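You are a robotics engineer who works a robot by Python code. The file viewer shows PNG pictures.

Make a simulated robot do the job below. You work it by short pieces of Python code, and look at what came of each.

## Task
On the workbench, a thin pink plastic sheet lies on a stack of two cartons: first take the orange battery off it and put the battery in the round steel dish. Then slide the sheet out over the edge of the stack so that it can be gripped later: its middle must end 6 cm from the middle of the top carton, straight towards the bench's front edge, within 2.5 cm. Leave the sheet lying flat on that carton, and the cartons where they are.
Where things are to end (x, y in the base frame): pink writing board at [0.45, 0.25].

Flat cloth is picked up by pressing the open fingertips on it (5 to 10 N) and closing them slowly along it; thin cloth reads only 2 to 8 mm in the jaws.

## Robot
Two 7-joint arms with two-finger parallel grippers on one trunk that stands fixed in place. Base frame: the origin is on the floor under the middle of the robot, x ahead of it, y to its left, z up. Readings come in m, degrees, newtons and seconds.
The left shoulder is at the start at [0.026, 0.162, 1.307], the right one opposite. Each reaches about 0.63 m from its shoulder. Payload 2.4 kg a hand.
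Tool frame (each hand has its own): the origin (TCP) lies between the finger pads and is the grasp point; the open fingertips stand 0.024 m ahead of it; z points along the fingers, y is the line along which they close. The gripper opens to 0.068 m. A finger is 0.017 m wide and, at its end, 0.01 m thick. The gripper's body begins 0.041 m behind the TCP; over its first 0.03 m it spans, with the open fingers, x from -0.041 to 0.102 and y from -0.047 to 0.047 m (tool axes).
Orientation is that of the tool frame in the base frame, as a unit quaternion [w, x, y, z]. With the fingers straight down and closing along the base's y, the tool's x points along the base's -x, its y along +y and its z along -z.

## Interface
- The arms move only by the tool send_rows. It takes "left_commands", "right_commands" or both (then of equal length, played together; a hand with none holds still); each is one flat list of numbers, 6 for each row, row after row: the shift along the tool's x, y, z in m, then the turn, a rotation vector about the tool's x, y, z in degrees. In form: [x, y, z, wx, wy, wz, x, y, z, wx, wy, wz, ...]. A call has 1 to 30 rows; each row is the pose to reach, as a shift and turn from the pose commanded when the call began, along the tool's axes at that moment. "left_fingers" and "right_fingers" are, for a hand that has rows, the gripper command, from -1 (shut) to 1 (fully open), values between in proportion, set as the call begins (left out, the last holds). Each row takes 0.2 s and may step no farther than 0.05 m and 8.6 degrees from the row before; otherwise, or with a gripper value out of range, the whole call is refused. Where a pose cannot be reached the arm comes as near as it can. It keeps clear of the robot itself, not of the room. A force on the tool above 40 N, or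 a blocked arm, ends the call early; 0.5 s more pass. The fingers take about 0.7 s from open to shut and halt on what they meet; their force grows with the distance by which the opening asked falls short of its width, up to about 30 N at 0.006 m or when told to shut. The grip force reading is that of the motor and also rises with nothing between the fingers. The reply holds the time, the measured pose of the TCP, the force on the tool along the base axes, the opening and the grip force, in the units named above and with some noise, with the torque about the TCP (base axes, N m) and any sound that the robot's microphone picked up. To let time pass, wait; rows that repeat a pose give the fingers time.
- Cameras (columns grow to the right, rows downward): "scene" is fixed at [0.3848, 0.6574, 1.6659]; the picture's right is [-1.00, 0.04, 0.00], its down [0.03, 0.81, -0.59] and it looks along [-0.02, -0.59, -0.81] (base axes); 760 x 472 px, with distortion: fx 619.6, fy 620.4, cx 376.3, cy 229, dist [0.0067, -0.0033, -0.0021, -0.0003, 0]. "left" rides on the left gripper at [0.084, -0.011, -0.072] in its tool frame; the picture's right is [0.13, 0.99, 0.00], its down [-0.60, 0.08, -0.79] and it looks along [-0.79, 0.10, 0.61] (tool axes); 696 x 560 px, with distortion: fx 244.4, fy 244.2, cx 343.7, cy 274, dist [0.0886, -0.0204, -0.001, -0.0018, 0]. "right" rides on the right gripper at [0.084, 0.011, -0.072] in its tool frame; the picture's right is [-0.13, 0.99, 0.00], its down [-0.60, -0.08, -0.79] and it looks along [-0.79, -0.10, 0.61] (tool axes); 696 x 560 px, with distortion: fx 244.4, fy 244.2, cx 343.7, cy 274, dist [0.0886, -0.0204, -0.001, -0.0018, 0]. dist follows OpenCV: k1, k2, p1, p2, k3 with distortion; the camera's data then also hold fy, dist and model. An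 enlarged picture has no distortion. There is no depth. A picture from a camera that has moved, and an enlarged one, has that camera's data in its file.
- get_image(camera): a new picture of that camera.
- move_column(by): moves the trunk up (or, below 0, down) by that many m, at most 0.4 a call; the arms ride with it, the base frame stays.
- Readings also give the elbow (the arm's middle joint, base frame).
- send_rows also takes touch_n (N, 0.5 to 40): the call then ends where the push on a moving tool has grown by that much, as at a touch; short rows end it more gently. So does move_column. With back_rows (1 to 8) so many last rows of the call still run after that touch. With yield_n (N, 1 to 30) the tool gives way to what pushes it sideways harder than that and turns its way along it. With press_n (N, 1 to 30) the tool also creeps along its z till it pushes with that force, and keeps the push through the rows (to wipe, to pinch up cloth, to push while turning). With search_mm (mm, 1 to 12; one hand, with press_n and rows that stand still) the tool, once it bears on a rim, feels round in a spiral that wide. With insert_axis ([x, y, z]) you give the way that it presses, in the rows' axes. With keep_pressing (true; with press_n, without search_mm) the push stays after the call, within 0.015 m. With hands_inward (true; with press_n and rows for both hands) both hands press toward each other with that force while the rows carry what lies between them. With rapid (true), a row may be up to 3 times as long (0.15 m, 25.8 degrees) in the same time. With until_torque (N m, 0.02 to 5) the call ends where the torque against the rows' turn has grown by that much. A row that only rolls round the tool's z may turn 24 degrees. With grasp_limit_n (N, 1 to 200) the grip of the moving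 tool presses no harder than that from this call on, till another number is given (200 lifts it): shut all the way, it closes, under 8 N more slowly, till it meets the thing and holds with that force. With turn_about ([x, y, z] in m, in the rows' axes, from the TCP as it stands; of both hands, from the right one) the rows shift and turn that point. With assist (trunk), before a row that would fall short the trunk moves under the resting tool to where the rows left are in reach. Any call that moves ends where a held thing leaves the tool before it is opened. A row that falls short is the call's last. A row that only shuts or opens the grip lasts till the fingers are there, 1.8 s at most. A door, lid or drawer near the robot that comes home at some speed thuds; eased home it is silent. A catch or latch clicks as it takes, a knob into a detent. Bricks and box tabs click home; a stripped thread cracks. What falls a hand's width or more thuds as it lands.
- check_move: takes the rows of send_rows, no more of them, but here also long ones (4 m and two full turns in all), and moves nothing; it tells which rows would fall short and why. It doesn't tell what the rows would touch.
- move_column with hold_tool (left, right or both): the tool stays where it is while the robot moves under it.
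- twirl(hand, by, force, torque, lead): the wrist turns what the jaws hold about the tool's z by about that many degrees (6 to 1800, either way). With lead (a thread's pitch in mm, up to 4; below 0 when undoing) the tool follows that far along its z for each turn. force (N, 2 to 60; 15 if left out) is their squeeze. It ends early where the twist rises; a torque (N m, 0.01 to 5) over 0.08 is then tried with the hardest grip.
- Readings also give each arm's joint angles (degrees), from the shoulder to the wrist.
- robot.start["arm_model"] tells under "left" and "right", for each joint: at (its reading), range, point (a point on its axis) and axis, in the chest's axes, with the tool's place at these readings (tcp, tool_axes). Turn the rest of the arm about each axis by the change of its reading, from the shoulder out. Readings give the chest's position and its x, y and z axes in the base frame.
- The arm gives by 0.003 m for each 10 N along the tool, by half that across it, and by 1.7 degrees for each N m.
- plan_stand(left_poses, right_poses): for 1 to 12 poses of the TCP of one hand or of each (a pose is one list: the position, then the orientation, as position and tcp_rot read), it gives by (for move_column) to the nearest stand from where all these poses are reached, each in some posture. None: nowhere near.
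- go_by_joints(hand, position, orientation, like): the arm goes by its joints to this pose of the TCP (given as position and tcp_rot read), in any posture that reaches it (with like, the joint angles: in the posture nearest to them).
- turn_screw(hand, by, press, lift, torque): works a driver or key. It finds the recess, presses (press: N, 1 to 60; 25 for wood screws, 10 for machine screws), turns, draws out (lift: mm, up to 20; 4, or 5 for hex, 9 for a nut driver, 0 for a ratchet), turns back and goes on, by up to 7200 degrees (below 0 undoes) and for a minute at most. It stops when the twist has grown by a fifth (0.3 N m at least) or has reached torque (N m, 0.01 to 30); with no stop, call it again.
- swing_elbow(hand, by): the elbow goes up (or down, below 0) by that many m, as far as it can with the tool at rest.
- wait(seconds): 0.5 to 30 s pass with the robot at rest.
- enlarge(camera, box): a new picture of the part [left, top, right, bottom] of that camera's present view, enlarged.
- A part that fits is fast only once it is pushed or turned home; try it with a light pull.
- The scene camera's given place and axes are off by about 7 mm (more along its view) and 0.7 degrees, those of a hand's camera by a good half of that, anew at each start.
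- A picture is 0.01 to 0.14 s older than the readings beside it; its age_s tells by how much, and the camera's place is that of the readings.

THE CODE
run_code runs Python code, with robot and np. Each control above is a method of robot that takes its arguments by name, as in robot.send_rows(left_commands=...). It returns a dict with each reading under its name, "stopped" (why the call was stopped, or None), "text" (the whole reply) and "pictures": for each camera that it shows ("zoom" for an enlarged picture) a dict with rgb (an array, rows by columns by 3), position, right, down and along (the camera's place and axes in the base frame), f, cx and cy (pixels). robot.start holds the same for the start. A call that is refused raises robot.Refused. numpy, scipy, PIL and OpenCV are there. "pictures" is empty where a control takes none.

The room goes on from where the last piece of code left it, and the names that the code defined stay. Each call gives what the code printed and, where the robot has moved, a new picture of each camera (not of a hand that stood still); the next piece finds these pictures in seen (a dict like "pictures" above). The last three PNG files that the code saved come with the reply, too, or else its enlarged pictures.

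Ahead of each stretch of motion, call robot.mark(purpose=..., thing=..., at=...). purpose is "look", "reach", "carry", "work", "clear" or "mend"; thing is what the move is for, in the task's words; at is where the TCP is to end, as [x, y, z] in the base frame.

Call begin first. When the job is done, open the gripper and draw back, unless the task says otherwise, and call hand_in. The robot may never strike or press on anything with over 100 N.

Request:
begin()

```text
The code runs in /workdir/runs/start0.
clock: 0.0
left_position: [0.2239, 0.2742, 1.2287]
left_tcp_rot: [-0.001, 0.001, 1.0, -0.001]
left_force: [-0.3, -0.4, -0.4]
left_wrist_torque: [-0.01, 0.04, -0.03]
left_finger_gap: 0.0679
left_grasp_force: 0.1
left_joint angles: [17.3, 101.9, 2.7, 130.9, 110.9, -96.2, 40.6]
left_elbow: [0.0379, 0.3942, 1.3642]
right_position: [0.3626, 0.0052, 1.2163]
right_tcp_rot: [0.0, 0.0, 1.0, -0.001]
right_force: [0.7, 0.6, -0.2]
right_wrist_torque: [0.02, 0.01, -0.02]
right_finger_gap: 0.0677
right_grasp_force: 0.1
right_joint angles: [93.7, 12.5, -74.7, 83.5, -89.6, 105.8, -108.6]
right_elbow: [0.2663, -0.1883, 1.3249]
trunk travel left (down, up): [-0.52, 0.329]
chest position: [0.0104, 0.0025, 1.3062]
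chest axes: [[0.9996, -0.0003, -0.0287], [0.0002, 1.0, -0.0019], [0.0287, 0.0019, 0.9996]]
at 0 s; pictures: scene, right, left
```

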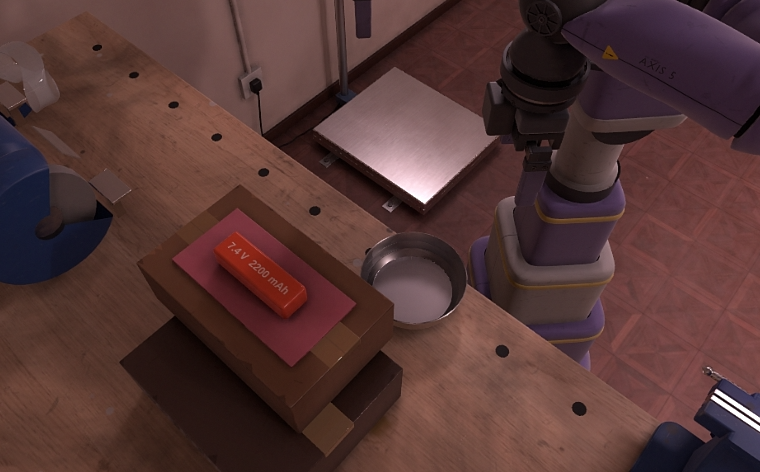

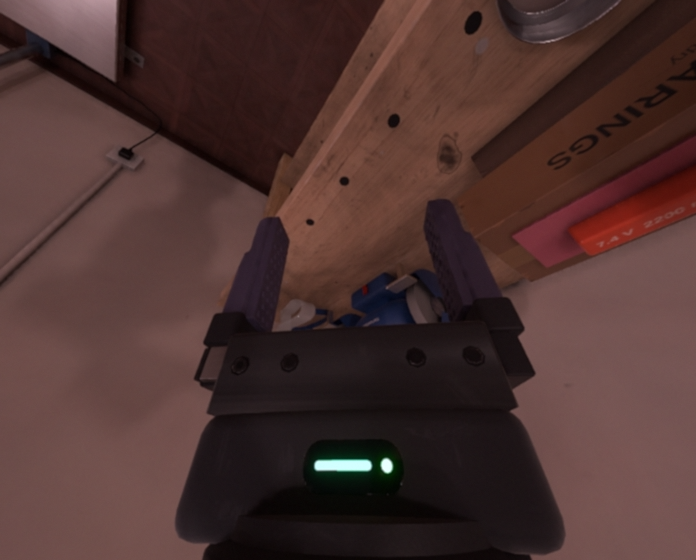

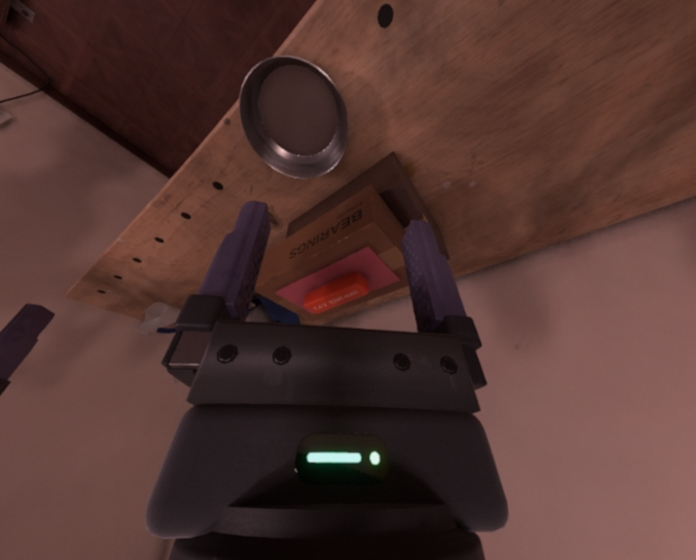

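```python
import numpy as np, cv2
from PIL import Image
S=robot.start
print(S.keys())
for k,v in S['pictures'].items():
    print(k,{a:(b if a!='rgb' else b.shape) for a,b in v.items()})
print(S['arm_model'])
for c in ['scene','left','right']:
    Image.fromarray(S['pictures'][c]['rgb']).save(f'{c}0.png')
z=robot.enlarge(camera='scene',box=[110,170,480,472])
print({a:(b if a!='rgb' else b.shape) for a,b in z['pictures']['zoom'].items()})
zs=z['pictures']['zoom']
zl=robot.enlarge(camera='left',box=[230,140,460,340])['pictures']['zoom']
zr=robot.enlarge(camera='right',box=[436,20,696,300])['pictures']['zoom']
for n,p in (('zs',zs),('zl',zl),('zr',zr)): Image.fromarray(p['rgb']).save(n+'.png')
```

```text
dict_keys(['stopped', 'text', 'clock', 'left_position', 'left_tcp_rot', 'left_force', 'left_wrist_torque', 'left_finger_gap', 'left_grasp_force', 'left_joint angles', 'left_elbow', 'right_position', 'right_tcp_rot', 'right_force', 'right_wrist_torque', 'right_finger_gap', 'right_grasp_force', 'right_joint angles', 'right_elbow', 'trunk travel left (down, up)', 'chest position', 'chest axes', 'pictures', 'arm_model'])
scene {'position': array([0.3848, 0.6574, 1.6659]), 'right': array([-0.9992,  0.0396,  0.    ]), 'down': array([ 0.032 ,  0.8084, -0.5877]), 'along': array([-0.0233, -0.5873, -0.8091]), 'f': 619.6, 'cx': 376.3, 'cy': 229.0, 'fy': 620.4, 'dist': array([ 0.0067, -0.0033, -0.0021, -0.0003,  0.    ]), 'model': 'radial', 'age_s': 0.067, 'rgb': (472, 760, 3)}
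right {'position': array([0.277 , 0.0162, 1.2895]), 'right': array([ 0.131 ,  0.9913, -0.0011]), 'down': array([ 0.6044, -0.079 ,  0.7928]), 'along': array([ 0.7858, -0.1046, -0.6096]), 'f': 244.4, 'cx': 343.7, 'cy': 274.0, 'fy': 244.2, 'dist': array([ 0.0886, -0.0204, -0.001 , -0.0018,  0.    ]), 'model': 'radial', 'age_s': 0.041, 'rgb': (560, 696, 3)}
left {'position': array([0.1396, 0.2639, 1.3004]), 'right': array([-1.280e-01,  9.918e-01, -7.000e-04]), 'down': array([0.6046, 0.0786, 0.7926]), 'along': array([ 0.7861,  0.101 , -0.6097]), 'f': 244.4, 'cx': 343.7, 'cy': 274.0, 'fy': 244.2, 'dist': array([ 0.0886, -0.0204, -0.001 , -0.0018,  0.    ]), 'model': 'radial', 'age_s': 0.046, 'rgb': (560, 696, 3)}
{'left': {'at': [17.27, 101.92, 2.71, 130.9, 110.94, -96.24, 40.59], 'range': [[-66.0, 170.0], [-23.0, 147.0], [-147.0, 147.0], [2.0, 144.0], [-164.0, 164.0], [-115.0, 115.0], [-172.0, 172.0]], 'point': [[0.015, 0.0986, 0.0004], [0.015, 0.1597, 0.0005], [0.0106, 0.2299, 0.0148], [0.0247, 0.3934, 0.0572], [0.0926, 0.3668, 0.0762], [0.2053, 0.2695, 0.0957], [0.207, 0.2697, 0.0408]], 'axis': [[0.0001, -1.0, -0.0019], [0.9538, -0.0005, 0.3006], [0.0622, -0.978, -0.1989], [0.3389, 0.2081, -0.9175], [-0.7503, 0.6482, -0.1301], [-0.6512, -0.7585, -0.023], [-0.0314, -0.0034, 0.9995]], 'slides': [False, False, False, False, False, False, False], 'tcp': [0.2105, 0.27, -0.0702], 'tool_axes': [[-0.9995, 0.0013, -0.0314], [0.0012, 1.0, 0.0034], [0.0314, 0.0034, -0.9995]]}, 'right': {'at': [93.74, 12.5, -74.7, 83.54, -89.64, 105.85, -108.61], 'range': [[-66.0, 170.0], [-23.0, 147.0], [-147.0, 147.0], [2.0, 144.0], [-164.0, 164.0], [-115.0, 115.0], [-172.0, 172.0]], 'point': [[0.015, -0.1036, 0.0], [0.015, -0.1648, -0.0001], [0.0849, -0.1803, 0.0047], [0.253, -0.1919, 0.0233], [0.2989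, -0.1359, 0.0443], [0.3437, 0.0008, 0.0872], [0.3454, 0.001, 0.0322]], 'axis': [[0.0001, -1.0, -0.0019], [0.0691, 0.0019, -0.9976], [0.974, -0.2164, 0.067], [-0.1236, -0.2594, 0.9578], [0.2983, 0.9109, 0.2852], [-0.9472, 0.3194, -0.0291], [0.0317, 0.0028, -0.9995]], 'slides': [False, False, False, False, False, False, False], 'tcp': [0.3489, 0.0013, -0.0788], 'tool_axes': [[-0.9995, 0.0003, -0.0317], [0.0002, 1.0, 0.0028], [0.0317, 0.0028, -0.9995]]}}
{'position': array([0.3848, 0.6574, 1.6659]), 'right': array([-0.9992,  0.0396,  0.    ]), 'down': array([ 0.032 ,  0.8084, -0.5877]), 'along': array([-0.0233, -0.5873, -0.8091]), 'f': 969.8, 'cx': 506.9, 'cy': 91.9, 'age_s': 0.067, 'rgb': (473, 760, 3)}
at 0 s; pictures: zs.png, zl.png, zr.png
```

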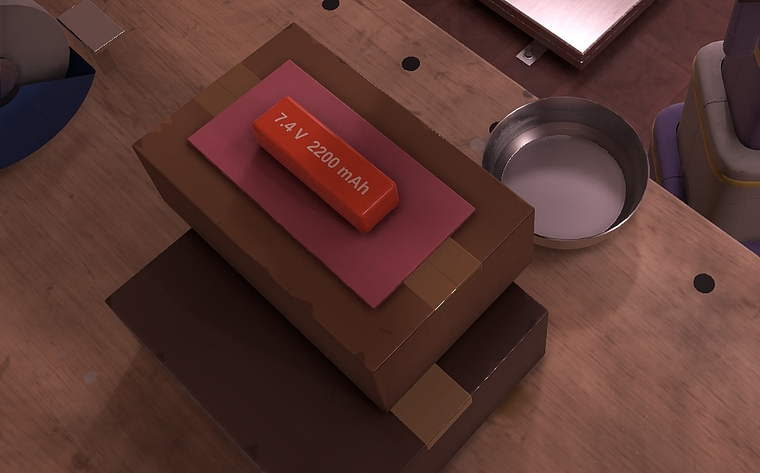

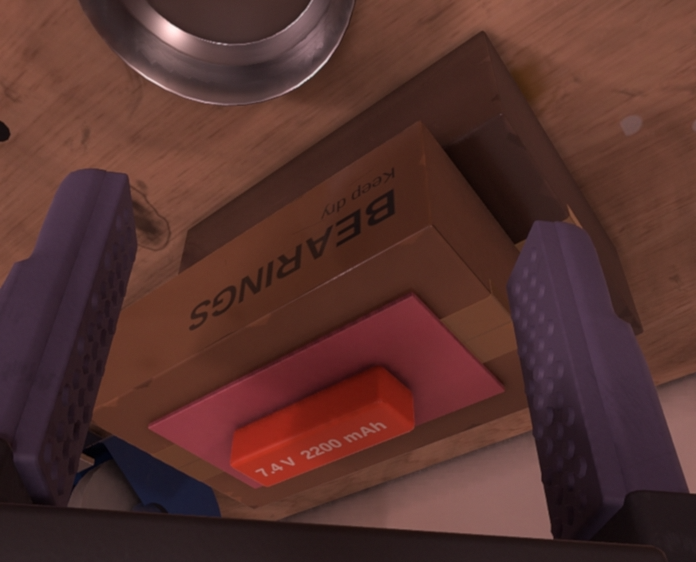

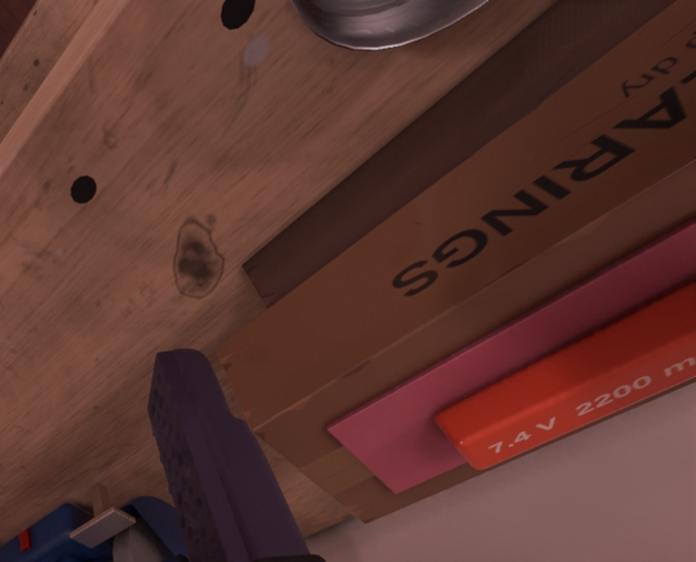

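```python
def ray(p,u,v):
    if 'dist' in p:
        K=np.array([[p['f'],0,p['cx']],[0,p.get('fy',p['f']),p['cy']],[0,0,1]])
        x,y=cv2.undistortPoints(np.array([[[u,v]]],float),K,np.array(p['dist']))[0,0]
    else:
        x,y=(u-p['cx'])/p['f'],(v-p['cy'])/p['f']
    d=p['along']+x*p['right']+y*p['down']
    return np.array(p['position']),d/np.linalg.norm(d)
def tri(*obs):
    A=np.zeros((3,3));b=np.zeros(3);R=[]
    for p,u,v in obs:
        o,d=ray(p,u,v);M=np.eye(3)-np.outer(d,d);A+=M;b+=M@o;R.append((o,M))
    X=np.linalg.solve(A,b)
    return X,[round(np.linalg.norm(M@(X-o))*1000,1) for o,M in R]
def onz(p,u,v,z):
    o,d=ray(p,u,v);return o+d*(z-o[2])/d[2]
def proj(p,X):
    q=np.array(X)-p['position'];x=q@p['right']/(q@p['along']);y=q@p['down']/(q@p['along'])
    if 'dist' in p:
        k1,k2,p1,p2,k3=p['dist'];r2=x*x+y*y;s=1+k1*r2+k2*r2*r2
        x,y=x*s+2*p1*x*y+p2*(r2+2*x*x),y*s+p1*(r2+2*y*y)+2*p2*x*y
    return np.array([p['cx']+p['f']*x,p['cy']+p.get('fy',p['f'])*y])
np.set_printoptions(precision=4,suppress=True)
print('A',tri((zs,290,59),(zl,148,427),(zr,327,428)))
print('B',tri((zs,475,208),(zl,413,293)))
print('C',tri((zs,374,307),(zl,504,391)))
print('D',tri((zs,188,141),(zr,396,493)))
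print("B'",tri((zs,534,209),(zl,433,224)))
print("D'",tri((zs,132,146),(zr,366,522)))
print("low B",tri((zs,547,311),(zl,484,31)))
print('A lr',tri((zl,148,427),(zr,327,428)))
z1=robot.enlarge(camera='scene',box=[160,195,370,375])['pictures']['zoom']
z2=robot.enlarge(camera='scene',box=[340,215,490,345])['pictures']['zoom']
z3=robot.enlarge(camera='left',box=[200,0,420,200])['pictures']['zoom']
for n,p in (('z1',z1),('z2',z2),('z3',z3)): Image.fromarray(p['rgb']).save(n+'.png')
```

```text
A (array([0.5278, 0.1889, 1.0613]), [np.float64(11.0), np.float64(5.6), np.float64(7.5)])
B (array([0.3895, 0.325 , 1.0588]), [np.float64(7.7), np.float64(7.7)])
C (array([0.4591, 0.3957, 1.0604]), [np.float64(5.4), np.float64(5.4)])
D (array([0.5983, 0.2621, 1.0649]), [np.float64(6.9), np.float64(6.9)])
B' (array([0.3472, 0.3255, 1.0561]), [np.float64(7.6), np.float64(7.6)])
D' (array([0.6404, 0.2623, 1.0601]), [np.float64(7.4), np.float64(7.4)])
low B (array([0.3272, 0.3527, 0.9276]), [np.float64(16.5), np.float64(16.5)])
A lr (array([0.517 , 0.1904, 1.0634]), [np.float64(1.6), np.float64(1.6)])
at 0 s; pictures: z1.png, z2.png, z3.png
```

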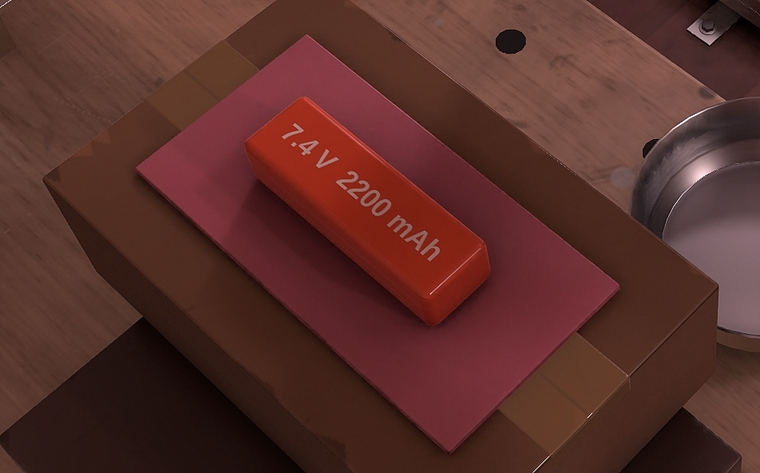

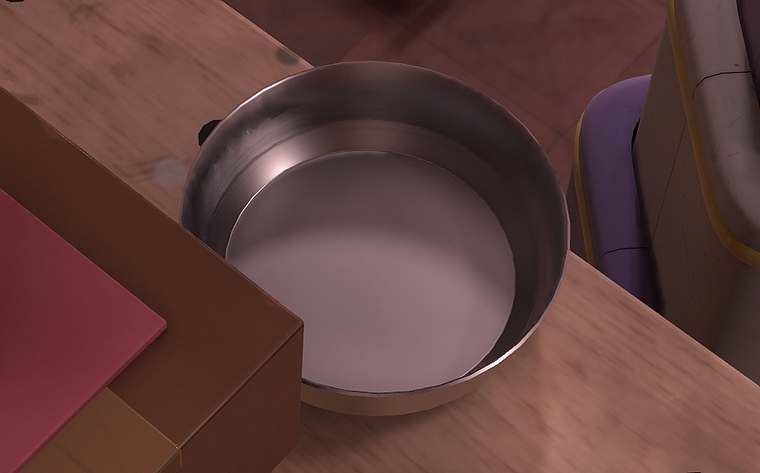

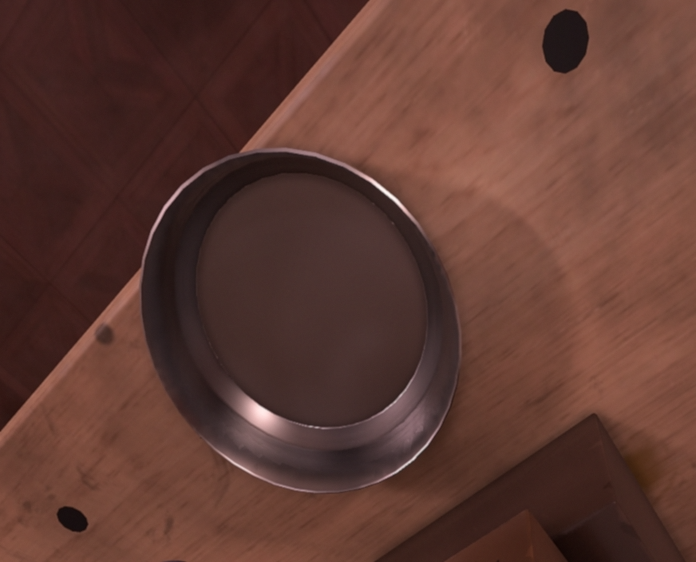

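```python
P0=S['pictures']
def blob(p,u,v,r=9):
    g=cv2.cvtColor(p['rgb'],cv2.COLOR_RGB2GRAY).astype(float)
    u,v=int(u),int(v);v0=max(0,v-r);w=g[v0:v+r+1,u-r:u+r+1]
    bg=np.median(np.r_[w[0],w[-1],w[:,0],w[:,-1]]);m=np.clip((bg-w)/(bg-w.min())-0.3,0,0.4)
    yy,xx=np.mgrid[v0:v+r+1,u-r:u+r+1]
    return (m*xx).sum()/m.sum(),(m*yy).sum()/m.sum()
hs=[blob(P0['scene'],*q,r=10) for q in [(97,47),(134,75),(174,104),(217,137),(264,172),(315,210),(502,351),(579,408)]]
hl=[blob(P0['left'],*q,r=r) for q,r in [((101,292),5),((119,277),5),((137,260),6),((159,240),7),((186,216),8),((218,186),8),((385,15),14)]]
hr=[blob(P0['right'],*q,r=r) for q,r in [((310,222),7),((344,181),8),((394,121),10),((473,22),14)]]
for q in hs: print('s',np.round(q,1),onz(P0['scene'],*q,0.88))
for q in hl: print('l',np.round(q,1),onz(P0['left'],*q,0.88))
for q in hr: print('r',np.round(q,1),onz(P0['right'],*q,0.88))
z4=robot.enlarge(camera='left',box=[260,210,420,335])['pictures']['zoom']
z5=robot.enlarge(camera='right',box=[490,150,696,300])['pictures']['zoom']
z6=robot.enlarge(camera='scene',box=[200,220,327,330])['pictures']['zoom']
for n,p in (('z4',z4),('z5',z5),('z6',z6)): Image.fromarray(p['rgb']).save(n+'.png')
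```

```text
s [96.8 47.3] [ 0.8982 -0.3785  0.88  ]
s [133.4  74.5] [ 0.8105 -0.2941  0.88  ]
s [173.2 104.5] [ 0.7224 -0.2085  0.88  ]
s [216.3 136.9] [ 0.6348 -0.1233  0.88  ]
s [263.1 172.1] [ 0.5473 -0.0383  0.88  ]
s [314.3 210.4] [0.4599 0.0463 0.88  ]
s [501.9 350.7] [0.1981 0.3    0.88  ]
s [578.8 408.3] [0.1114 0.3843 0.88  ]
l [100.9 291.2] [ 0.8548 -0.3543  0.88  ]
l [117.4 276.8] [ 0.7737 -0.2715  0.88  ]
l [136.5 259.7] [ 0.6907 -0.1878  0.88  ]
l [158.9 239.6] [ 0.6079 -0.1041  0.88  ]
l [185.5 215.4] [ 0.525  -0.0199  0.88  ]
l [217.5 185.4] [0.4417 0.064  0.88  ]
l [385.   15.4] [0.1902 0.3186 0.88  ]
r [309.6 221.7] [ 0.6133 -0.1024  0.88  ]
r [344.  180.7] [ 0.5286 -0.0169  0.88  ]
r [393.4 120.4] [0.4435 0.0684 0.88  ]
r [472.9  22.4] [0.3584 0.1539 0.88  ]
at 0 s; pictures: z4.png, z5.png, z6.png
```

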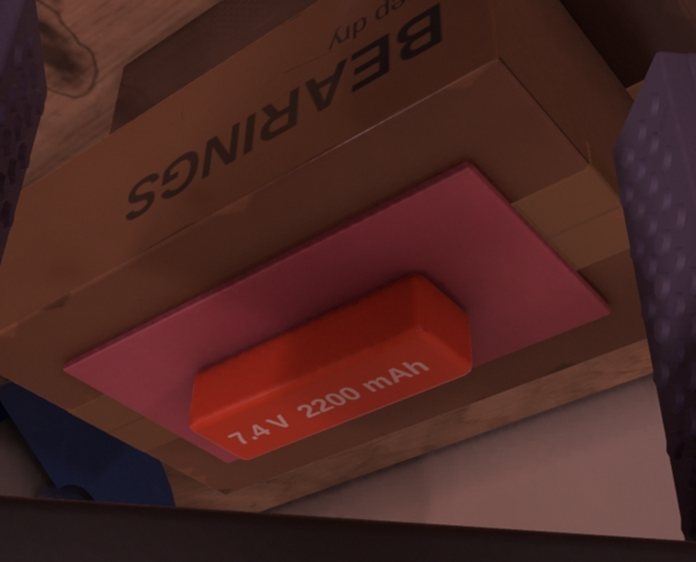

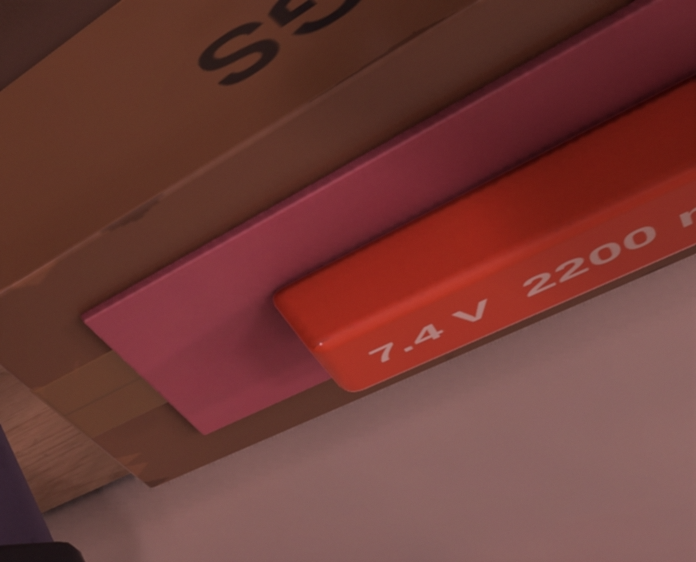

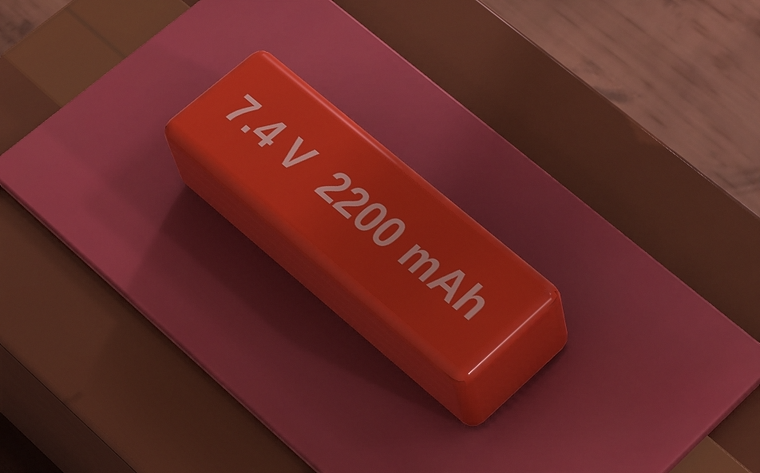

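```python
from scipy.optimize import least_squares
from scipy.spatial.transform import Rotation as Rot
def corr(p,c):
    # correction in camera's own axes
    M=np.array([p['right'],p['down'],p['along']]).T
    M2=M@Rot.from_rotvec(np.radians(c[3:6])).as_matrix()
    q=dict(p);q['position']=p['position']+M@c[:3];q['right'],q['down'],q['along']=M2.T
    return q
def rect(r,sx,sy):
    cx,cy,z,yaw,L,W=r;a=np.radians(yaw);e1=np.array([np.cos(a),np.sin(a),0]);e2=np.array([-np.sin(a),np.cos(a),0])
    return np.array([cx,cy,z])+e1*sx*L/2+e2*sy*W/2
# yaw ~ -44: e1 = along the bench to the right/far (A side), e2 = to bench's back
CN=dict(A=(1,-1),B=(-1,-1),C=(-1,1),D=(1,1))
obs=[]
def ob(cam,p,kind,key,u,v,s): obs.append((cam,p,kind,key,np.array([u,v],float),s))
for i,q in zip([0,1,2,3,4,5,8,9],hs): ob('s',P0['scene'],'h',i,*q,0.4)
for i,q in zip([0,1,2,3,4,5,8],hl): ob('l',P0['left'],'h',i,*q,0.4)
for i,q in zip([3,4,5,6],hr): ob('r',P0['right'],'h',i,*q,0.4)
for k,q in dict(A=(306,34),B=(620,286),C=(450,452),D=(135,168)).items(): ob('s',z1,'sh',k,*q,1.5)
for k,q in dict(A=(63,369),B=(471,164),C=(611,312)).items(): ob('l',z4,'sh',k,*q,1.5)
for k,q in dict(A=(83,320),D=(204,435)).items(): ob('r',z5,'sh',k,*q,1.5)
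for k,q in dict(A=(293,22),B=(534,209),C=(374,372),D=(132,146)).items(): ob('s',zs,'ct',k,*q,1.5)
ob('s',z1,'ct','B',718,283,1.5);ob('s',z1,'ct','D',43,178,1.5)
ob('l',z4,'ct','B',498,58,1.5);ob('r',z5,'ct','D',151,488,1.5)
# text points: dot of 7.4, tip of V, apex of A
for n,(a,b,c) in enumerate([((246,129),(246,438),(402,354)),((287,172),(276,427),(470,322)),((469,279),(404,386),None)]):
    ob('s',z6,'p',n,*a,2.5);ob('l',z4,'p',n,*b,2.5) if n==0 else None
    if c and n==0: ob('r',z5,'p',n,*c,2.5)
obs=[o for o in obs if not(o[2]=='p' and o[3]>0)]
def unpack(x):
    return dict(s=x[0:6],l=x[6:12],r=x[12:18],h=x[18:23],sh=x[23:29],ct=x[29:35],p=x[35:38].reshape(-1,3))
def pt(D,kind,key):
    if kind=='h':
        x,y,z,a,s=D['h'];a=np.radians(a);return np.array([x-key*s*np.cos(a),y-key*s*np.sin(a),z])
    if kind=='p': return D['p'][key]
    return rect(D[kind],*CN[key])
def res(x):
    D=unpack(x);r=[]
    for cam,p,kind,key,uv,s in obs: r+=list((proj(corr(p,D[cam]),pt(D,kind,key))-uv)/s)
    r+=list(D['s']/np.array([.005,.005,.008,.5,.5,.5]))
    for c in 'lr': r+=list(D[c]/np.array([.0025,.0025,.004,.3,.3,.3]))
    return np.array(r)
x0=np.r_[np.zeros(18),.87,-.36,.88,-44,.12,.49,.29,1.06,-44,.19,.1,.49,.29,1.058,-44,.25,.16,.52,.26,1.085]
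sol=least_squares(res,x0,x_scale='jac');D=unpack(sol.x)
for k,v in D.items(): print(k,v)
for o,r in zip(obs,sol.fun[:2*len(obs)].reshape(-1,2)): print(o[0],o[2],o[3],np.round(r,1),end='; ')
cov=np.linalg.inv(sol.jac.T@sol.jac);print();print(unpack(np.sqrt(np.diag(cov))))
```

```text
s [ 0.0058  0.0015  0.0035 -0.6669  0.52    0.9675]
l [ 0.0011  0.0014  0.     -0.0158 -0.0561 -0.4536]
r [-0.0013  0.0001  0.0028 -0.031  -0.186  -0.2561]
h [  0.8648  -0.3579   0.883  -45.0435   0.1192]
sh [  0.4878   0.2948   1.0606 -45.07     0.1985   0.0985]
ct [  0.488    0.2946   1.0565 -44.9185   0.2567   0.1567]
p [[0.5181 0.2687 1.0888]]
s h 0 [-0.2 -0.5]; s h 1 [0.  0.4]; s h 2 [-0.2  0.2]; s h 3 [0.1 0.1]; s h 4 [0.2 0. ]; s h 5 [0.4 0.2]; s h 8 [-0.2 -0. ]; s h 9 [-0.2 -0.1]; l h 0 [0.  0.4]; l h 1 [-0.1 -0.2]; l h 2 [-0.1  0.1]; l h 3 [-0.   0.1]; l h 4 [-0.3  0. ]; l h 5 [0.2 0. ]; l h 8 [ 0.2 -0.1]; r h 3 [ 0.1 -0. ]; r h 4 [-0.2 -0.1]; r h 5 [-0.1  0.1]; r h 6 [ 0. -0.]; s sh A [0.5 0.3]; s sh B [ 0.3 -0. ]; s sh C [-0.3  0.4]; s sh D [0.4 0.2]; l sh A [-0.4 -0.4]; l sh B [-0.5  0.9]; l sh C [ 0.5 -0.7]; r sh A [0.2 0.9]; r sh D [-0.3 -0.2]; s ct A [ 0.  -0.1]; s ct B [ 0.3 -0.5]; s ct C [-0.  -0.2]; s ct D [-0.  -0.6]; s ct B [0.2 1. ]; s ct D [-0.1  0.2]; l ct B [-0.4  0.1]; r ct D [0.1 0. ]; s p 0 [-0.8 -1.5]; l p 0 [ 1.9 -0.5]; r p 0 [-0.1 -1. ]; 
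{'s': array([0.0031, 0.0028, 0.0056, 0.159 , 0.1762, 0.1863]), 'l': array([0.002 , 0.002 , 0.0026, 0.1714, 0.1697, 0.1589]), 'r': array([0.0022, 0.0019, 0.0028, 0.1981, 0.2099, 0.1735]), 'h': array([0.0072, 0.0057, 0.0047, 0.1924, 0.0011]), 'sh': array([0.0034, 0.0023, 0.0031, 0.2283, 0.0019, 0.001 ]), 'ct': array([0.0035, 0.0023, 0.0032, 0.246 , 0.0025, 0.0016]), 'p': array([[0.0037, 0.0022, 0.003 ]])}
at 0 s; pictures: none, as the robot has not moved
```

```python
def res2(x):
    D=unpack(x);return np.r_[res(x),(D['h'][4]-0.12)/0.0003]
sol=least_squares(res2,sol.x,x_scale='jac');D=unpack(sol.x)
for k,v in D.items(): print(k,v)
cs=lambda p:corr(p,D['s']);cl=lambda p:corr(p,D['l']);cr=lambda p:corr(p,D['r'])
zt=D['p'][0,2];zsh=D['sh'][2]
print('battery top corners')
for q in [(264,46),(561,294),(465,385),(162,126)]: print('s',onz(cs(z6),*q,zt-0.001))
for q in [(187,423),(419,322),(474,369),(243,463)]: print('l',onz(cl(z4),*q,zt-0.001))
for q in [(314,345),(350,395)]: print('r',onz(cr(z5),*q,zt-0.001))
print('bottom')
for q in [(570,342),(473,430),(182,183)]: print('s',onz(cs(z6),*q,zsh))
for q in [(194,371),(417,271),(469,312)]: print('l',onz(cl(z4),*q,zsh))
print('r',onz(cr(z5),271,294,zsh))
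# dish circles
def fitc(sets,z0):
    def r(x):
        o=[]
        for p,pts in sets:
            for q in pts: o.append(np.linalg.norm(onz(p,*q,x[2])[:2]-x[:2])-x[3])
        return np.array(o)
    s=least_squares(r,[.3,.22,z0,.07]);return s.x,np.round(s.fun*1000,1)
print('rim',fitc([(cs(z2),[(370,61),(270,86),(205,146),(181,210),(569,230),(540,145),(470,85),(530,335),(460,380),(380,394),(310,384)]),(cl(z3),[(280,149),(185,184),(142,280),(180,410),(320,492),(420,453),(461,350),(420,229),(360,172)])],.92))
print('floor',fitc([(cs(z2),[(365,151),(280,176),(228,248),(516,280),(480,195),(490,352)]),(cl(z3),[(290,173),(196,275),(325,427),(428,315),(240,388),(380,214)])],.885))
```

```text
s [ 0.0054  0.0022  0.0002 -0.6893  0.4872  0.974 ]
l [ 0.0016  0.0011 -0.0002 -0.0224 -0.0436 -0.4548]
r [-0.002   0.0003  0.0033 -0.0506 -0.2089 -0.271 ]
h [  0.869   -0.3611   0.8804 -45.0334   0.1199]
sh [  0.4894   0.2954   1.0591 -45.0639   0.1996   0.0991]
ct [  0.4896   0.2953   1.055  -44.9095   0.2583   0.1576]
p [[0.5199 0.2691 1.0875]]
battery top corners
s [0.5167 0.2434 1.0865]
s [0.4373 0.3239 1.0865]
s [0.4605 0.348  1.0865]
s [0.5414 0.2674 1.0865]
l [0.5144 0.2437 1.0865]
l [0.434  0.3225 1.0865]
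l [0.4601 0.3474 1.0865]
l [0.5442 0.2671 1.0865]
r [0.5146 0.2421 1.0865]
r [0.541  0.267  1.0865]
bottom
s [0.4376 0.3224 1.0591]
s [0.462  0.3462 1.0591]
s [0.5419 0.2677 1.0591]
l [0.5189 0.2437 1.0591]
l [0.4403 0.3235 1.0591]
l [0.4623 0.3475 1.0591]
r [0.5193 0.2455 1.0591]
rim (array([0.3039, 0.2178, 0.9239, 0.0739]), array([ 0.2, -0.3, -0.5,  0.4,  0.1,  0.1,  0.2,  0.7, -0. , -0.2,  0.4,
       -0.1,  0.2, -0.1, -0.3,  0.3, -0.1, -0.2, -0.8, -0. ]))
floor (array([0.3041, 0.2179, 0.8852, 0.0572]), array([-1.1, -0.8, -0.1,  0.6,  0.4,  0.9,  0.1,  0.8,  0.2,  0. ,  0.8,
       -1.7]))
at 0 s; pictures: none, as the robot has not moved
```

```python
e1=np.array([1,-1,0])/2**.5;e2=np.array([1,1,0])/2**.5;ez=np.array([0,0,1.])
def q2R(q): return Rot.from_quat([q[1],q[2],q[3],q[0]])
def R2q(R): q=R.as_quat();return [float(q[3]),float(q[0]),float(q[1]),float(q[2])]
R0=Rot.from_matrix(np.diag([-1,1,-1.]))
def ori(yaw,lean=0): return Rot.from_euler('z',yaw,degrees=True)*R0*Rot.from_euler('y',-lean,degrees=True)
def pose(p,R): return [float(a) for a in p]+R2q(R)
def rows_from(p0,Ra,path):
    o=[]
    for p,R in path: o+=list(Ra.inv().apply(np.array(p)-p0))+list(np.degrees((Ra.inv()*R).as_rotvec()))
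    return [float(a) for a in o]
pc=np.array(S['left_position']);Rc=q2R(S['left_tcp_rot'])
bat=np.array([0.4895,0.2953,1.087]);dish=np.array([0.304,0.2178,0.913])
print('lowB',tri((cs(zs),547,311),(cl(zl),484,31)))
for lean in (0,10,20,25):
    R=ori(-45,lean);print(lean,R.as_matrix()[:,2])
    print(robot.plan_stand(left_poses=[pose(bat,R),pose(bat+[0,0,.05],R),pose(dish,R)])['text'])
    print(robot.check_move(left_commands=rows_from(pc,Rc,[(bat+[0,0,.06],R),(bat,R)]))['text'])
```

```text
lowB (array([0.3244, 0.3585, 0.9204]), [np.float64(9.0), np.float64(9.0)])
0 [ 0.  0. -1.]
by: None
left hand would fall short: row 1, 2 (row 1: joint 1, 2 at its end (1 is at the shoulder); short by 0.043 m and 7.0 degrees; no clear posture reaches the last pose from here; it does with the tool turned by [21.0, -21.0, 0.0] degrees about the base axes; with assist the robot looks for a place from which the rows are in reach)
10 [ 0.1228 -0.1228 -0.9848]
by: None
left hand would fall short: row 1, 2 (row 1: joint 1, 2 at its end (1 is at the shoulder); short by 0.025 m and 4.0 degrees; the last pose is in reach with the trunk moved by -0.05 m; with assist the robot looks for a place from which the rows are in reach)
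20 [ 0.2418 -0.2418 -0.9397]
by: None
left hand would fall short: row 1, 2 (row 1: joint 1, 2 at its end (1 is at the shoulder); short by 0.011 m and 2.0 degrees; another posture of the arm reaches the last pose; with assist the robot looks for a place from which the rows are in reach)
25 [ 0.2988 -0.2988 -0.9063]
by: None
left hand would fall short: row 1, 2 (row 1: joint 1, 5 at its end (1 is at the shoulder); short by 0.008 m and 1.0 degrees; another posture of the arm reaches the last pose; with assist the robot looks for a place from which the rows are in reach)
at 0 s; pictures: scene
```

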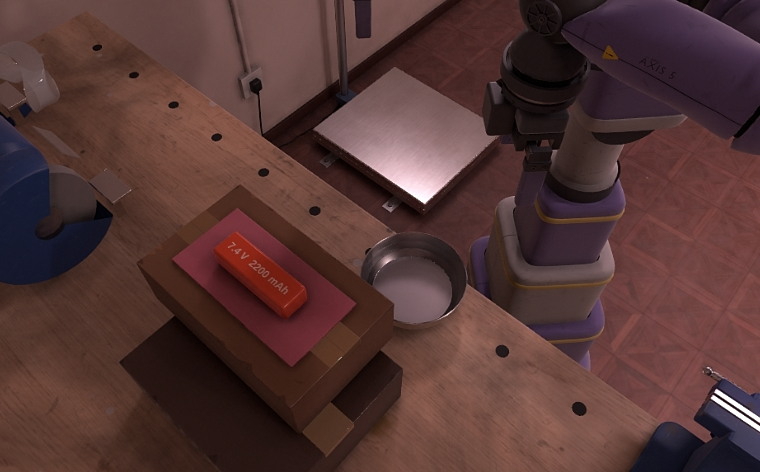

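```python
AM=S['arm_model']
def fk(q,hand='left',st=S,full=False):
    m=AM[hand];R=np.eye(3);t=np.zeros(3);pts=[]
    for i in range(7):
        a=np.array(m['axis'][i]);a=a/np.linalg.norm(a);p=np.array(m['point'][i])
        pts.append(R@p+t)
        Ri=Rot.from_rotvec(a*np.radians(q[i]-m['at'][i])).as_matrix()
        t=t+R@(p-Ri@p);R=R@Ri
    C=np.array(st['chest axes']).T;c=np.array(st['chest position'])
    P=C@(R@np.array(m['tcp'])+t)+c;Rt=Rot.from_matrix(C@R@np.array(m['tool_axes']).T)
    return (P,Rt,[C@p+c for p in pts]) if full else (P,Rt)
def ik(p,R,q0,hand='left',st=S,w=1e-4):
    lo,hi=np.array(AM[hand]['range']).T;q0=np.clip(np.array(q0,float),lo+.01,hi-.01)
    def r(q):
        P,Rt=fk(q,hand,st);return np.r_[(P-p),0.2*(Rt*R.inv()).as_rotvec(),w*np.radians(q-q0)]
    s=least_squares(r,q0,bounds=(lo,hi));return s.x,np.linalg.norm(s.fun[:6])
print(fk(S['left_joint angles'],full=True))
sh=fk(S['left_joint angles'],full=True)[2][1]
for lean in (0,10,15,20,25,30,35):
  for off in (0,-0.01):
    R=ori(-45,lean);p=bat+off*e1
    w=p-0.166*R.as_matrix()[:,2]
    q,e=ik(p,R,[90,30,70,30,90,-80,60])
    print(lean,off,round(np.linalg.norm(w-sh),3),np.round(q),round(e,4),robot.plan_stand(left_poses=[pose(p,R)])['text'],robot.plan_stand(left_poses=[pose(dish+off*e1,R)])['text'])
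```

```text
(array([0.2191, 0.2723, 1.2295]), Rotation.from_matrix(array([[-1.    ,  0.0013,  0.004 ],
                            [ 0.0013,  1.    ,  0.0012],
                            [-0.004 ,  0.0012, -1.    ]])), [array([0.0254, 0.1011, 1.306 ]), array([0.0254, 0.1622, 1.306 ]), array([0.0215, 0.2324, 1.3202]), array([0.0368, 0.396 , 1.3618]), array([0.1052, 0.3694, 1.379 ]), array([0.2184, 0.2721, 1.3955]), array([0.2186, 0.2722, 1.3406])])
0 0 0.486 [ 80.  20. -39.  13.  42. -85. -56.] 0.0175 by: None by: 0.0
0 -0.01 0.481 [ 80.  21. -39.  13.  42. -86. -57.] 0.0139 by: None by: 0.0
10 0 0.473 [ 78.  22. -25.  13.  38. -83. -61.] 0.0076 by: None by: 0.0
10 -0.01 0.468 [ 78.  23. -28.  13.  42. -83. -62.] 0.0043 by: None by: 0.0
15 0 0.467 [ 78.  24. -28.  13.  46. -81. -63.] 0.0033 by: None by: 0.0
15 -0.01 0.463 [ 77.  24. -17.  13.  36. -83. -65.] 0.0002 by: None by: 0.0
20 0 0.462 [ 73.  23.  -7.  19.  32. -83. -66.] 0.0 by: None by: 0.0
20 -0.01 0.459 [ 68.  26. -10.  29.  37. -87. -63.] 0.0 by: None by: 0.0
25 0 0.458 [ 67.  26.  -7.  30.  40. -85. -64.] 0.0 by: None by: 0.0
25 -0.01 0.455 [ 64.  28.  -8.  35.  42. -87. -63.] 0.0 by: None by: 0.0
30 0 0.455 [ 63.  28.  -5.  35.  44. -85. -64.] 0.0 by: None by: 0.0
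30 -0.01 0.451 [ 60.  29.  -5.  39.  46. -86. -64.] 0.0 by: -0.1 by: 0.0
35 0 0.452 [ 59.  28.  -2.  38.  48. -84. -66.] 0.0 by: -0.1 by: 0.0
35 -0.01 0.449 [ 57.  30.  -2.  41.  50. -85. -65.] 0.0 by: -0.1 by: 0.0
at 0 s; pictures: scene
```

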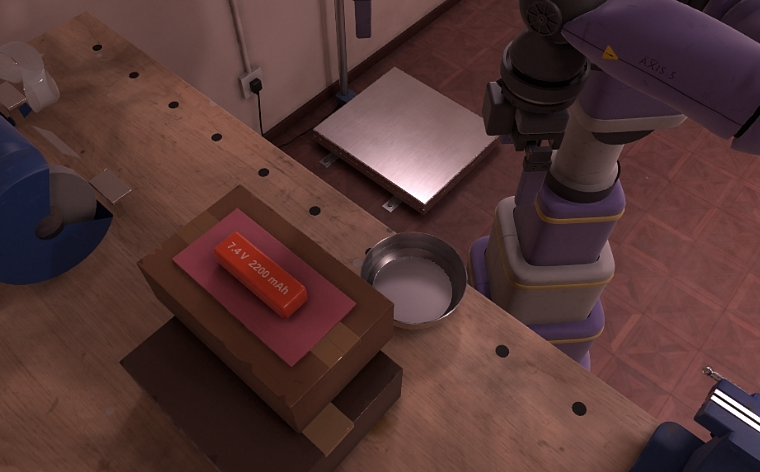

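```python
from scipy.spatial.transform import Slerp
Rg=ori(135,-30);print(Rg.as_matrix())
zg=Rg.as_matrix()[:,2]
g=np.array([0.4895,0.2953,1.089])-0.011*e1
pre=g-0.07*zg
dp=np.array([0.304,0.2178,0.915])-0.011*e1
q0=np.array(S['left_joint angles'])
for seed in ([60,30,-5,40,46,-86,116],[50,50,-30,60,80,-86,116],q0,[70,45,-60,50,100,-86,116],[70,45,60,50,0,-86,116]):
    out=[]
    for p in (pre,g,dp+[0,0,.2],dp):
        q,e=ik(p,Rg,seed if not out else out[-1]);out.append(q);print(np.round(q),round(e,4),fk(q,full=True)[2][3])
    print()
sl=Slerp([0,1],Rot.concatenate([Rc,Rg]))
path=[(pc+(pre-pc)*t,sl(t)) for t in np.linspace(0,1,21)[1:]]+[(g,Rg)]
print(robot.check_move(left_commands=rows_from(pc,Rc,path))['text'])
print(robot.plan_stand(left_poses=[pose(pre,Rg),pose(g,Rg),pose(dp,Rg)])['text'])
z7=robot.enlarge(camera='scene',box=[440,0,760,240])['pictures']['zoom']
Image.fromarray(np.clip(z7['rgb']*1.8,0,255).astype(np.uint8)).save('z7.png')
```

```text
[[ 0.6124 -0.7071  0.3536]
 [-0.6124 -0.7071 -0.3536]
 [ 0.5     0.     -0.866 ]]
[  59.   35.   -1.   53.   49. -100.  122.] 0.0 [0.2051 0.3002 1.2248]
[ 60.  29.  -4.  39.  46. -87. 117.] 0.0 [0.2177 0.2776 1.2184]
[   9.   27.   20.  128.   57. -115.  152.] 0.0 [0.079  0.2798 1.1029]
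[ -6.  18.  11.  96.  44. -74. 123.] 0.0 [0.0202 0.2416 1.0788]

[ 64.  47. -31.  53.  75. -88. 128.] 0.0 [0.1886 0.3289 1.2466]
[ 63.  38. -33.  39.  72. -78. 122.] 0.0 [0.2099 0.2983 1.2325]
[ -4.  85.  -4. 128.  84. -56. 172.] 0.0 [0.0492 0.4004 1.2811]
[ -0.  53. -28.  96.  63. -43. 149.] 0.0 [0.044  0.3447 1.1501]

[-64. 134.  27.  53. 164. -55. 109.] 0.0 [0.1941 0.326  1.3574]
[-66. 137.  23.  64. 164. -37. 113.] 0.0293 [0.2035 0.3168 1.3539]
[-66.  90.  55. 128.  86. -50. 172.] 0.0009 [0.0529 0.4012 1.301 ]
[-66. 133.  -0. 113. 123.  13. 147.] 0.0714 [0.1855 0.3378 1.3441]

[ 74.  54. -58.  53.  94. -78. 129.] 0.0 [0.1813 0.3424 1.2722]
[ 70.  43. -59.  39.  93. -70. 123.] 0.0 [0.2076 0.3093 1.2502]
[ -4.  85.  -4. 128.  84. -56. 172.] 0.0 [0.0492 0.4004 1.2811]
[ -0.  53. -28.  96.  63. -43. 149.] 0.0 [0.044  0.3447 1.1501]

[  67.   16.   40.   53.   -1. -109.  101.] 0.0 [0.2388 0.2446 1.231 ]
[ 65.  15.  40.  39.  -0. -93. 101.] 0.0 [0.2378 0.2391 1.2227]
[110. -23. 121. 128. -73. -87.  30.] 0.0 [0.247  0.0893 1.3653]
[ 76. -11. 136.  96. -46. -72.  23.] 0.0 [0.2495 0.1343 1.2225]

left hand would fall short: row 21 (row 21: joint 1, 5 at its end (1 is at the shoulder); short by 0.052 m and 0.0 degrees; another posture of the arm reaches the last pose; with assist the robot looks for a place from which the rows are in reach)
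by: -0.1
at 0 s; pictures: scene, z7.png
```

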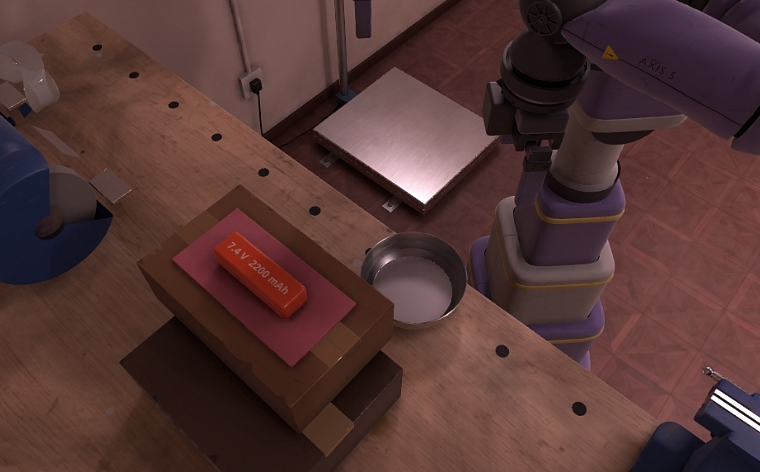

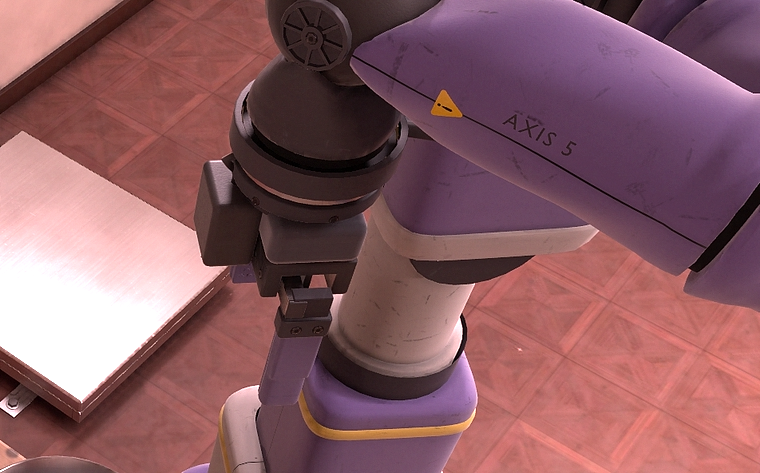

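```python
pre=g-0.06*zg
qp,_=ik(pre,Rg,[64,47,-31,53,75,-88,128]);print(qp)
for t in np.linspace(0,1,11):
    P,R,pts=fk(q0+(qp-q0)*t,full=True);print(round(t,1),P,R.as_matrix()[:,2],'cam',P+R.apply([.1,0,-.07]),'elb',pts[3])
sc=cs(P0['scene'])
for z in (0.95,1.0,1.05): print(z,onz(sc,720,385,z),onz(sc,707,372,z),onz(sc,759,420,z))
```

```text
[ 63.5598  46.2631 -31.1627  51.811   74.7454 -86.8417 127.6859]
0.0 [0.2191 0.2723 1.2295] [ 0.004   0.0012 -1.    ] cam [0.1188 0.2723 1.2991] elb [0.0368 0.396  1.3618]
0.1 [0.2496 0.2872 1.2327] [ 0.1041 -0.0924 -0.9903] cam [0.1463 0.2667 1.2945] elb [0.0409 0.4    1.3397]
0.2 [0.2779 0.3037 1.2329] [ 0.1921 -0.1686 -0.9668] cam [0.1793 0.2637 1.2927] elb [0.0485 0.4014 1.3184]
0.3 [0.3043 0.3199 1.2291] [ 0.2652 -0.2288 -0.9367] cam [0.2163 0.264  1.2926] elb [0.0596 0.4003 1.2987]
0.4 [0.3295 0.3339 1.2214] [ 0.3218 -0.2753 -0.9059] cam [0.2563 0.2674 1.2929] elb [0.0737 0.3967 1.2811]
0.5 [0.3538 0.3442 1.2102] [ 0.3617 -0.3104 -0.8791] cam [0.298  0.2729 1.2921] elb [0.0904 0.3905 1.2663]
0.6 [0.3774 0.3498 1.1965] [ 0.3857 -0.3361 -0.8592] cam [0.3405 0.2793 1.289 ] elb [0.1091 0.3819 1.2546]
0.7 [0.4003 0.3503 1.1815] [ 0.395  -0.3535 -0.8479] cam [0.3827 0.285  1.2831] elb [0.1291 0.371  1.2463]
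0.8 [0.4221 0.3457 1.1665] [ 0.3913 -0.3629 -0.8457] cam [0.4236 0.2887 1.2744] elb [0.1499 0.3579 1.2418]
0.9 [0.4423 0.3367 1.1526] [ 0.3767 -0.3634 -0.8521] cam [0.4621 0.2897 1.2635] elb [0.1707 0.3428 1.2411]
1.0 [0.4605 0.3243 1.141 ] [ 0.3536 -0.3536 -0.866 ] cam [0.497  0.2878 1.2516] elb [0.1908 0.3257 1.244 ]
0.95 [-0.045   0.4076  0.95  ] [-0.0355  0.3906  0.95  ] [-0.0739  0.4516  0.95  ]
1.0 [-0.0152  0.4252  1.    ] [-0.0064  0.4094  1.    ] [-0.0422  0.4661  1.    ]
1.05 [0.0145 0.4428 1.05  ] [0.0226 0.4282 1.05  ] [-0.0105  0.4807  1.05  ]
at 0 s; pictures: none, as the robot has not moved
```

```python
robot.mark(purpose='reach',thing='orange battery',at=[float(a) for a in g])
r=robot.go_by_joints(hand='left',position=[float(a) for a in pre],orientation=R2q(Rg),like=[float(a) for a in qp])
print(r['text'])
```

```text
clock: 3.0
left_position: [0.4613, 0.3243, 1.1411]
left_tcp_rot: [0.098, 0.893, -0.368, 0.24]
left_force: [0.3, 0.5, 0.0]
left_wrist_torque: [-0.01, 0.0, 0.04]
left_finger_gap: 0.0679
left_grasp_force: 0.1
left_joint angles: [59.9, 46.8, -26.0, 57.2, 72.6, -88.8, 129.9]
left_elbow: [0.1865, 0.3309, 1.2371]
right_position: [0.3629, 0.0052, 1.2163]
right_tcp_rot: [-0.001, 0.0, 1.0, -0.001]
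right_force: [-0.9, -0.8, 0.7]
right_wrist_torque: [0.0, -0.02, -0.02]
right_finger_gap: 0.0677
right_grasp_force: 0.0
right_joint angles: [94.0, 12.5, -74.6, 83.8, -89.4, 106.1, -108.3]
right_elbow: [0.2654, -0.1895, 1.3252]
trunk travel left (down, up): [-0.52, 0.329]
chest position: [0.0134, 0.002, 1.3067]
chest axes: [[0.9995, -0.0001, -0.0302], [0.0, 1.0, -0.002], [0.0302, 0.002, 0.9995]]
at 3 s; pictures: scene, left
```

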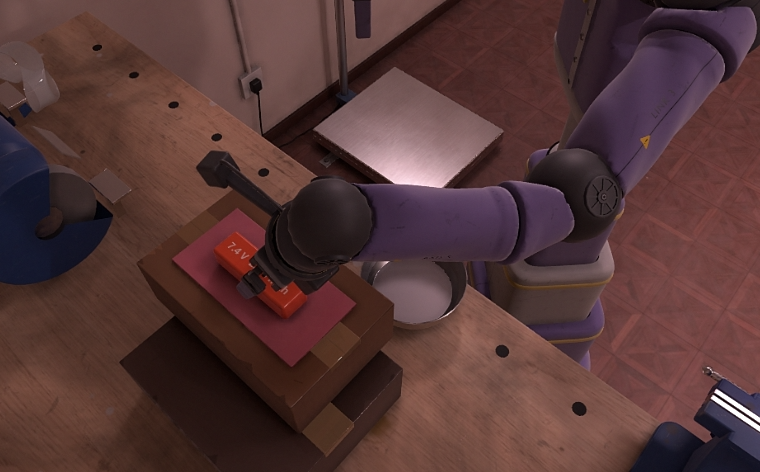

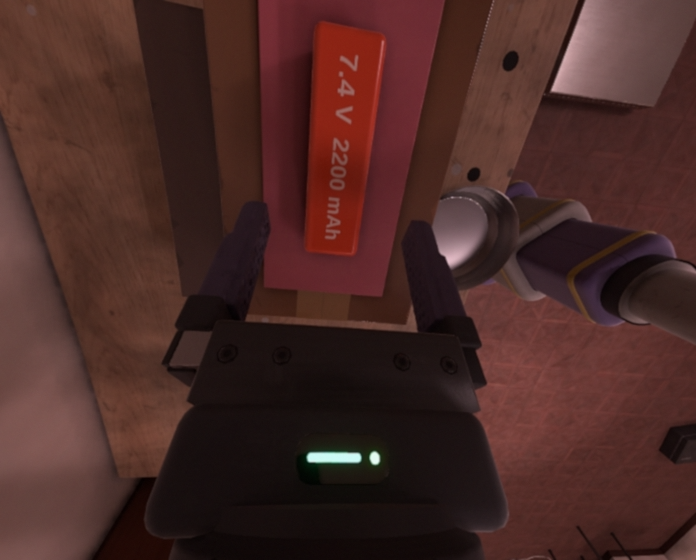

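```python
L1=seen['left'];st1=r
z8=robot.enlarge(camera='left',box=[170,0,570,330])['pictures']['zoom']
im=np.clip(z8['rgb']*1.5,0,255).astype(np.uint8).copy()
def dot(im,p,X,c=(0,255,0)):
    u,v=proj(p,X)
    if abs(u)<3000 and abs(v)<3000: cv2.circle(im,(int(round(u*16)),int(round(v*16))),24,c,-1,cv2.LINE_AA,4)
for k in CN.values():
    dot(im,cl(z8),rect(D['sh'],*k));dot(im,cl(z8),rect(D['ct'],*k),(0,255,255));dot(im,cl(z8),rect([.4895,.2953,1.0865,-45,.112,.034],*k),(255,255,0))
for a in np.arange(0,6.28,.3):
    dot(im,cl(z8),[.304+.0739*np.cos(a),.2178+.0739*np.sin(a),.9239])
for i in (5,6): dot(im,cl(z8),pt(D,'h',i))
dot(im,cl(z8),D['p'][0])
Image.fromarray(im).save('z8.png')
print(robot.check_move(left_commands=rows_from(pre,Rg,[(g,Rg),(g+[0,0,.04],Rg),(g+[0,0,.04]-.1*e2-.04*e1,Rg),(dp+[0,0,.17],Rg),(dp+[0,0,.08],Rg),(dp,Rg)]))['text'])
```

```text
every row is in reach
at 3 s; pictures: scene, z8.png
```

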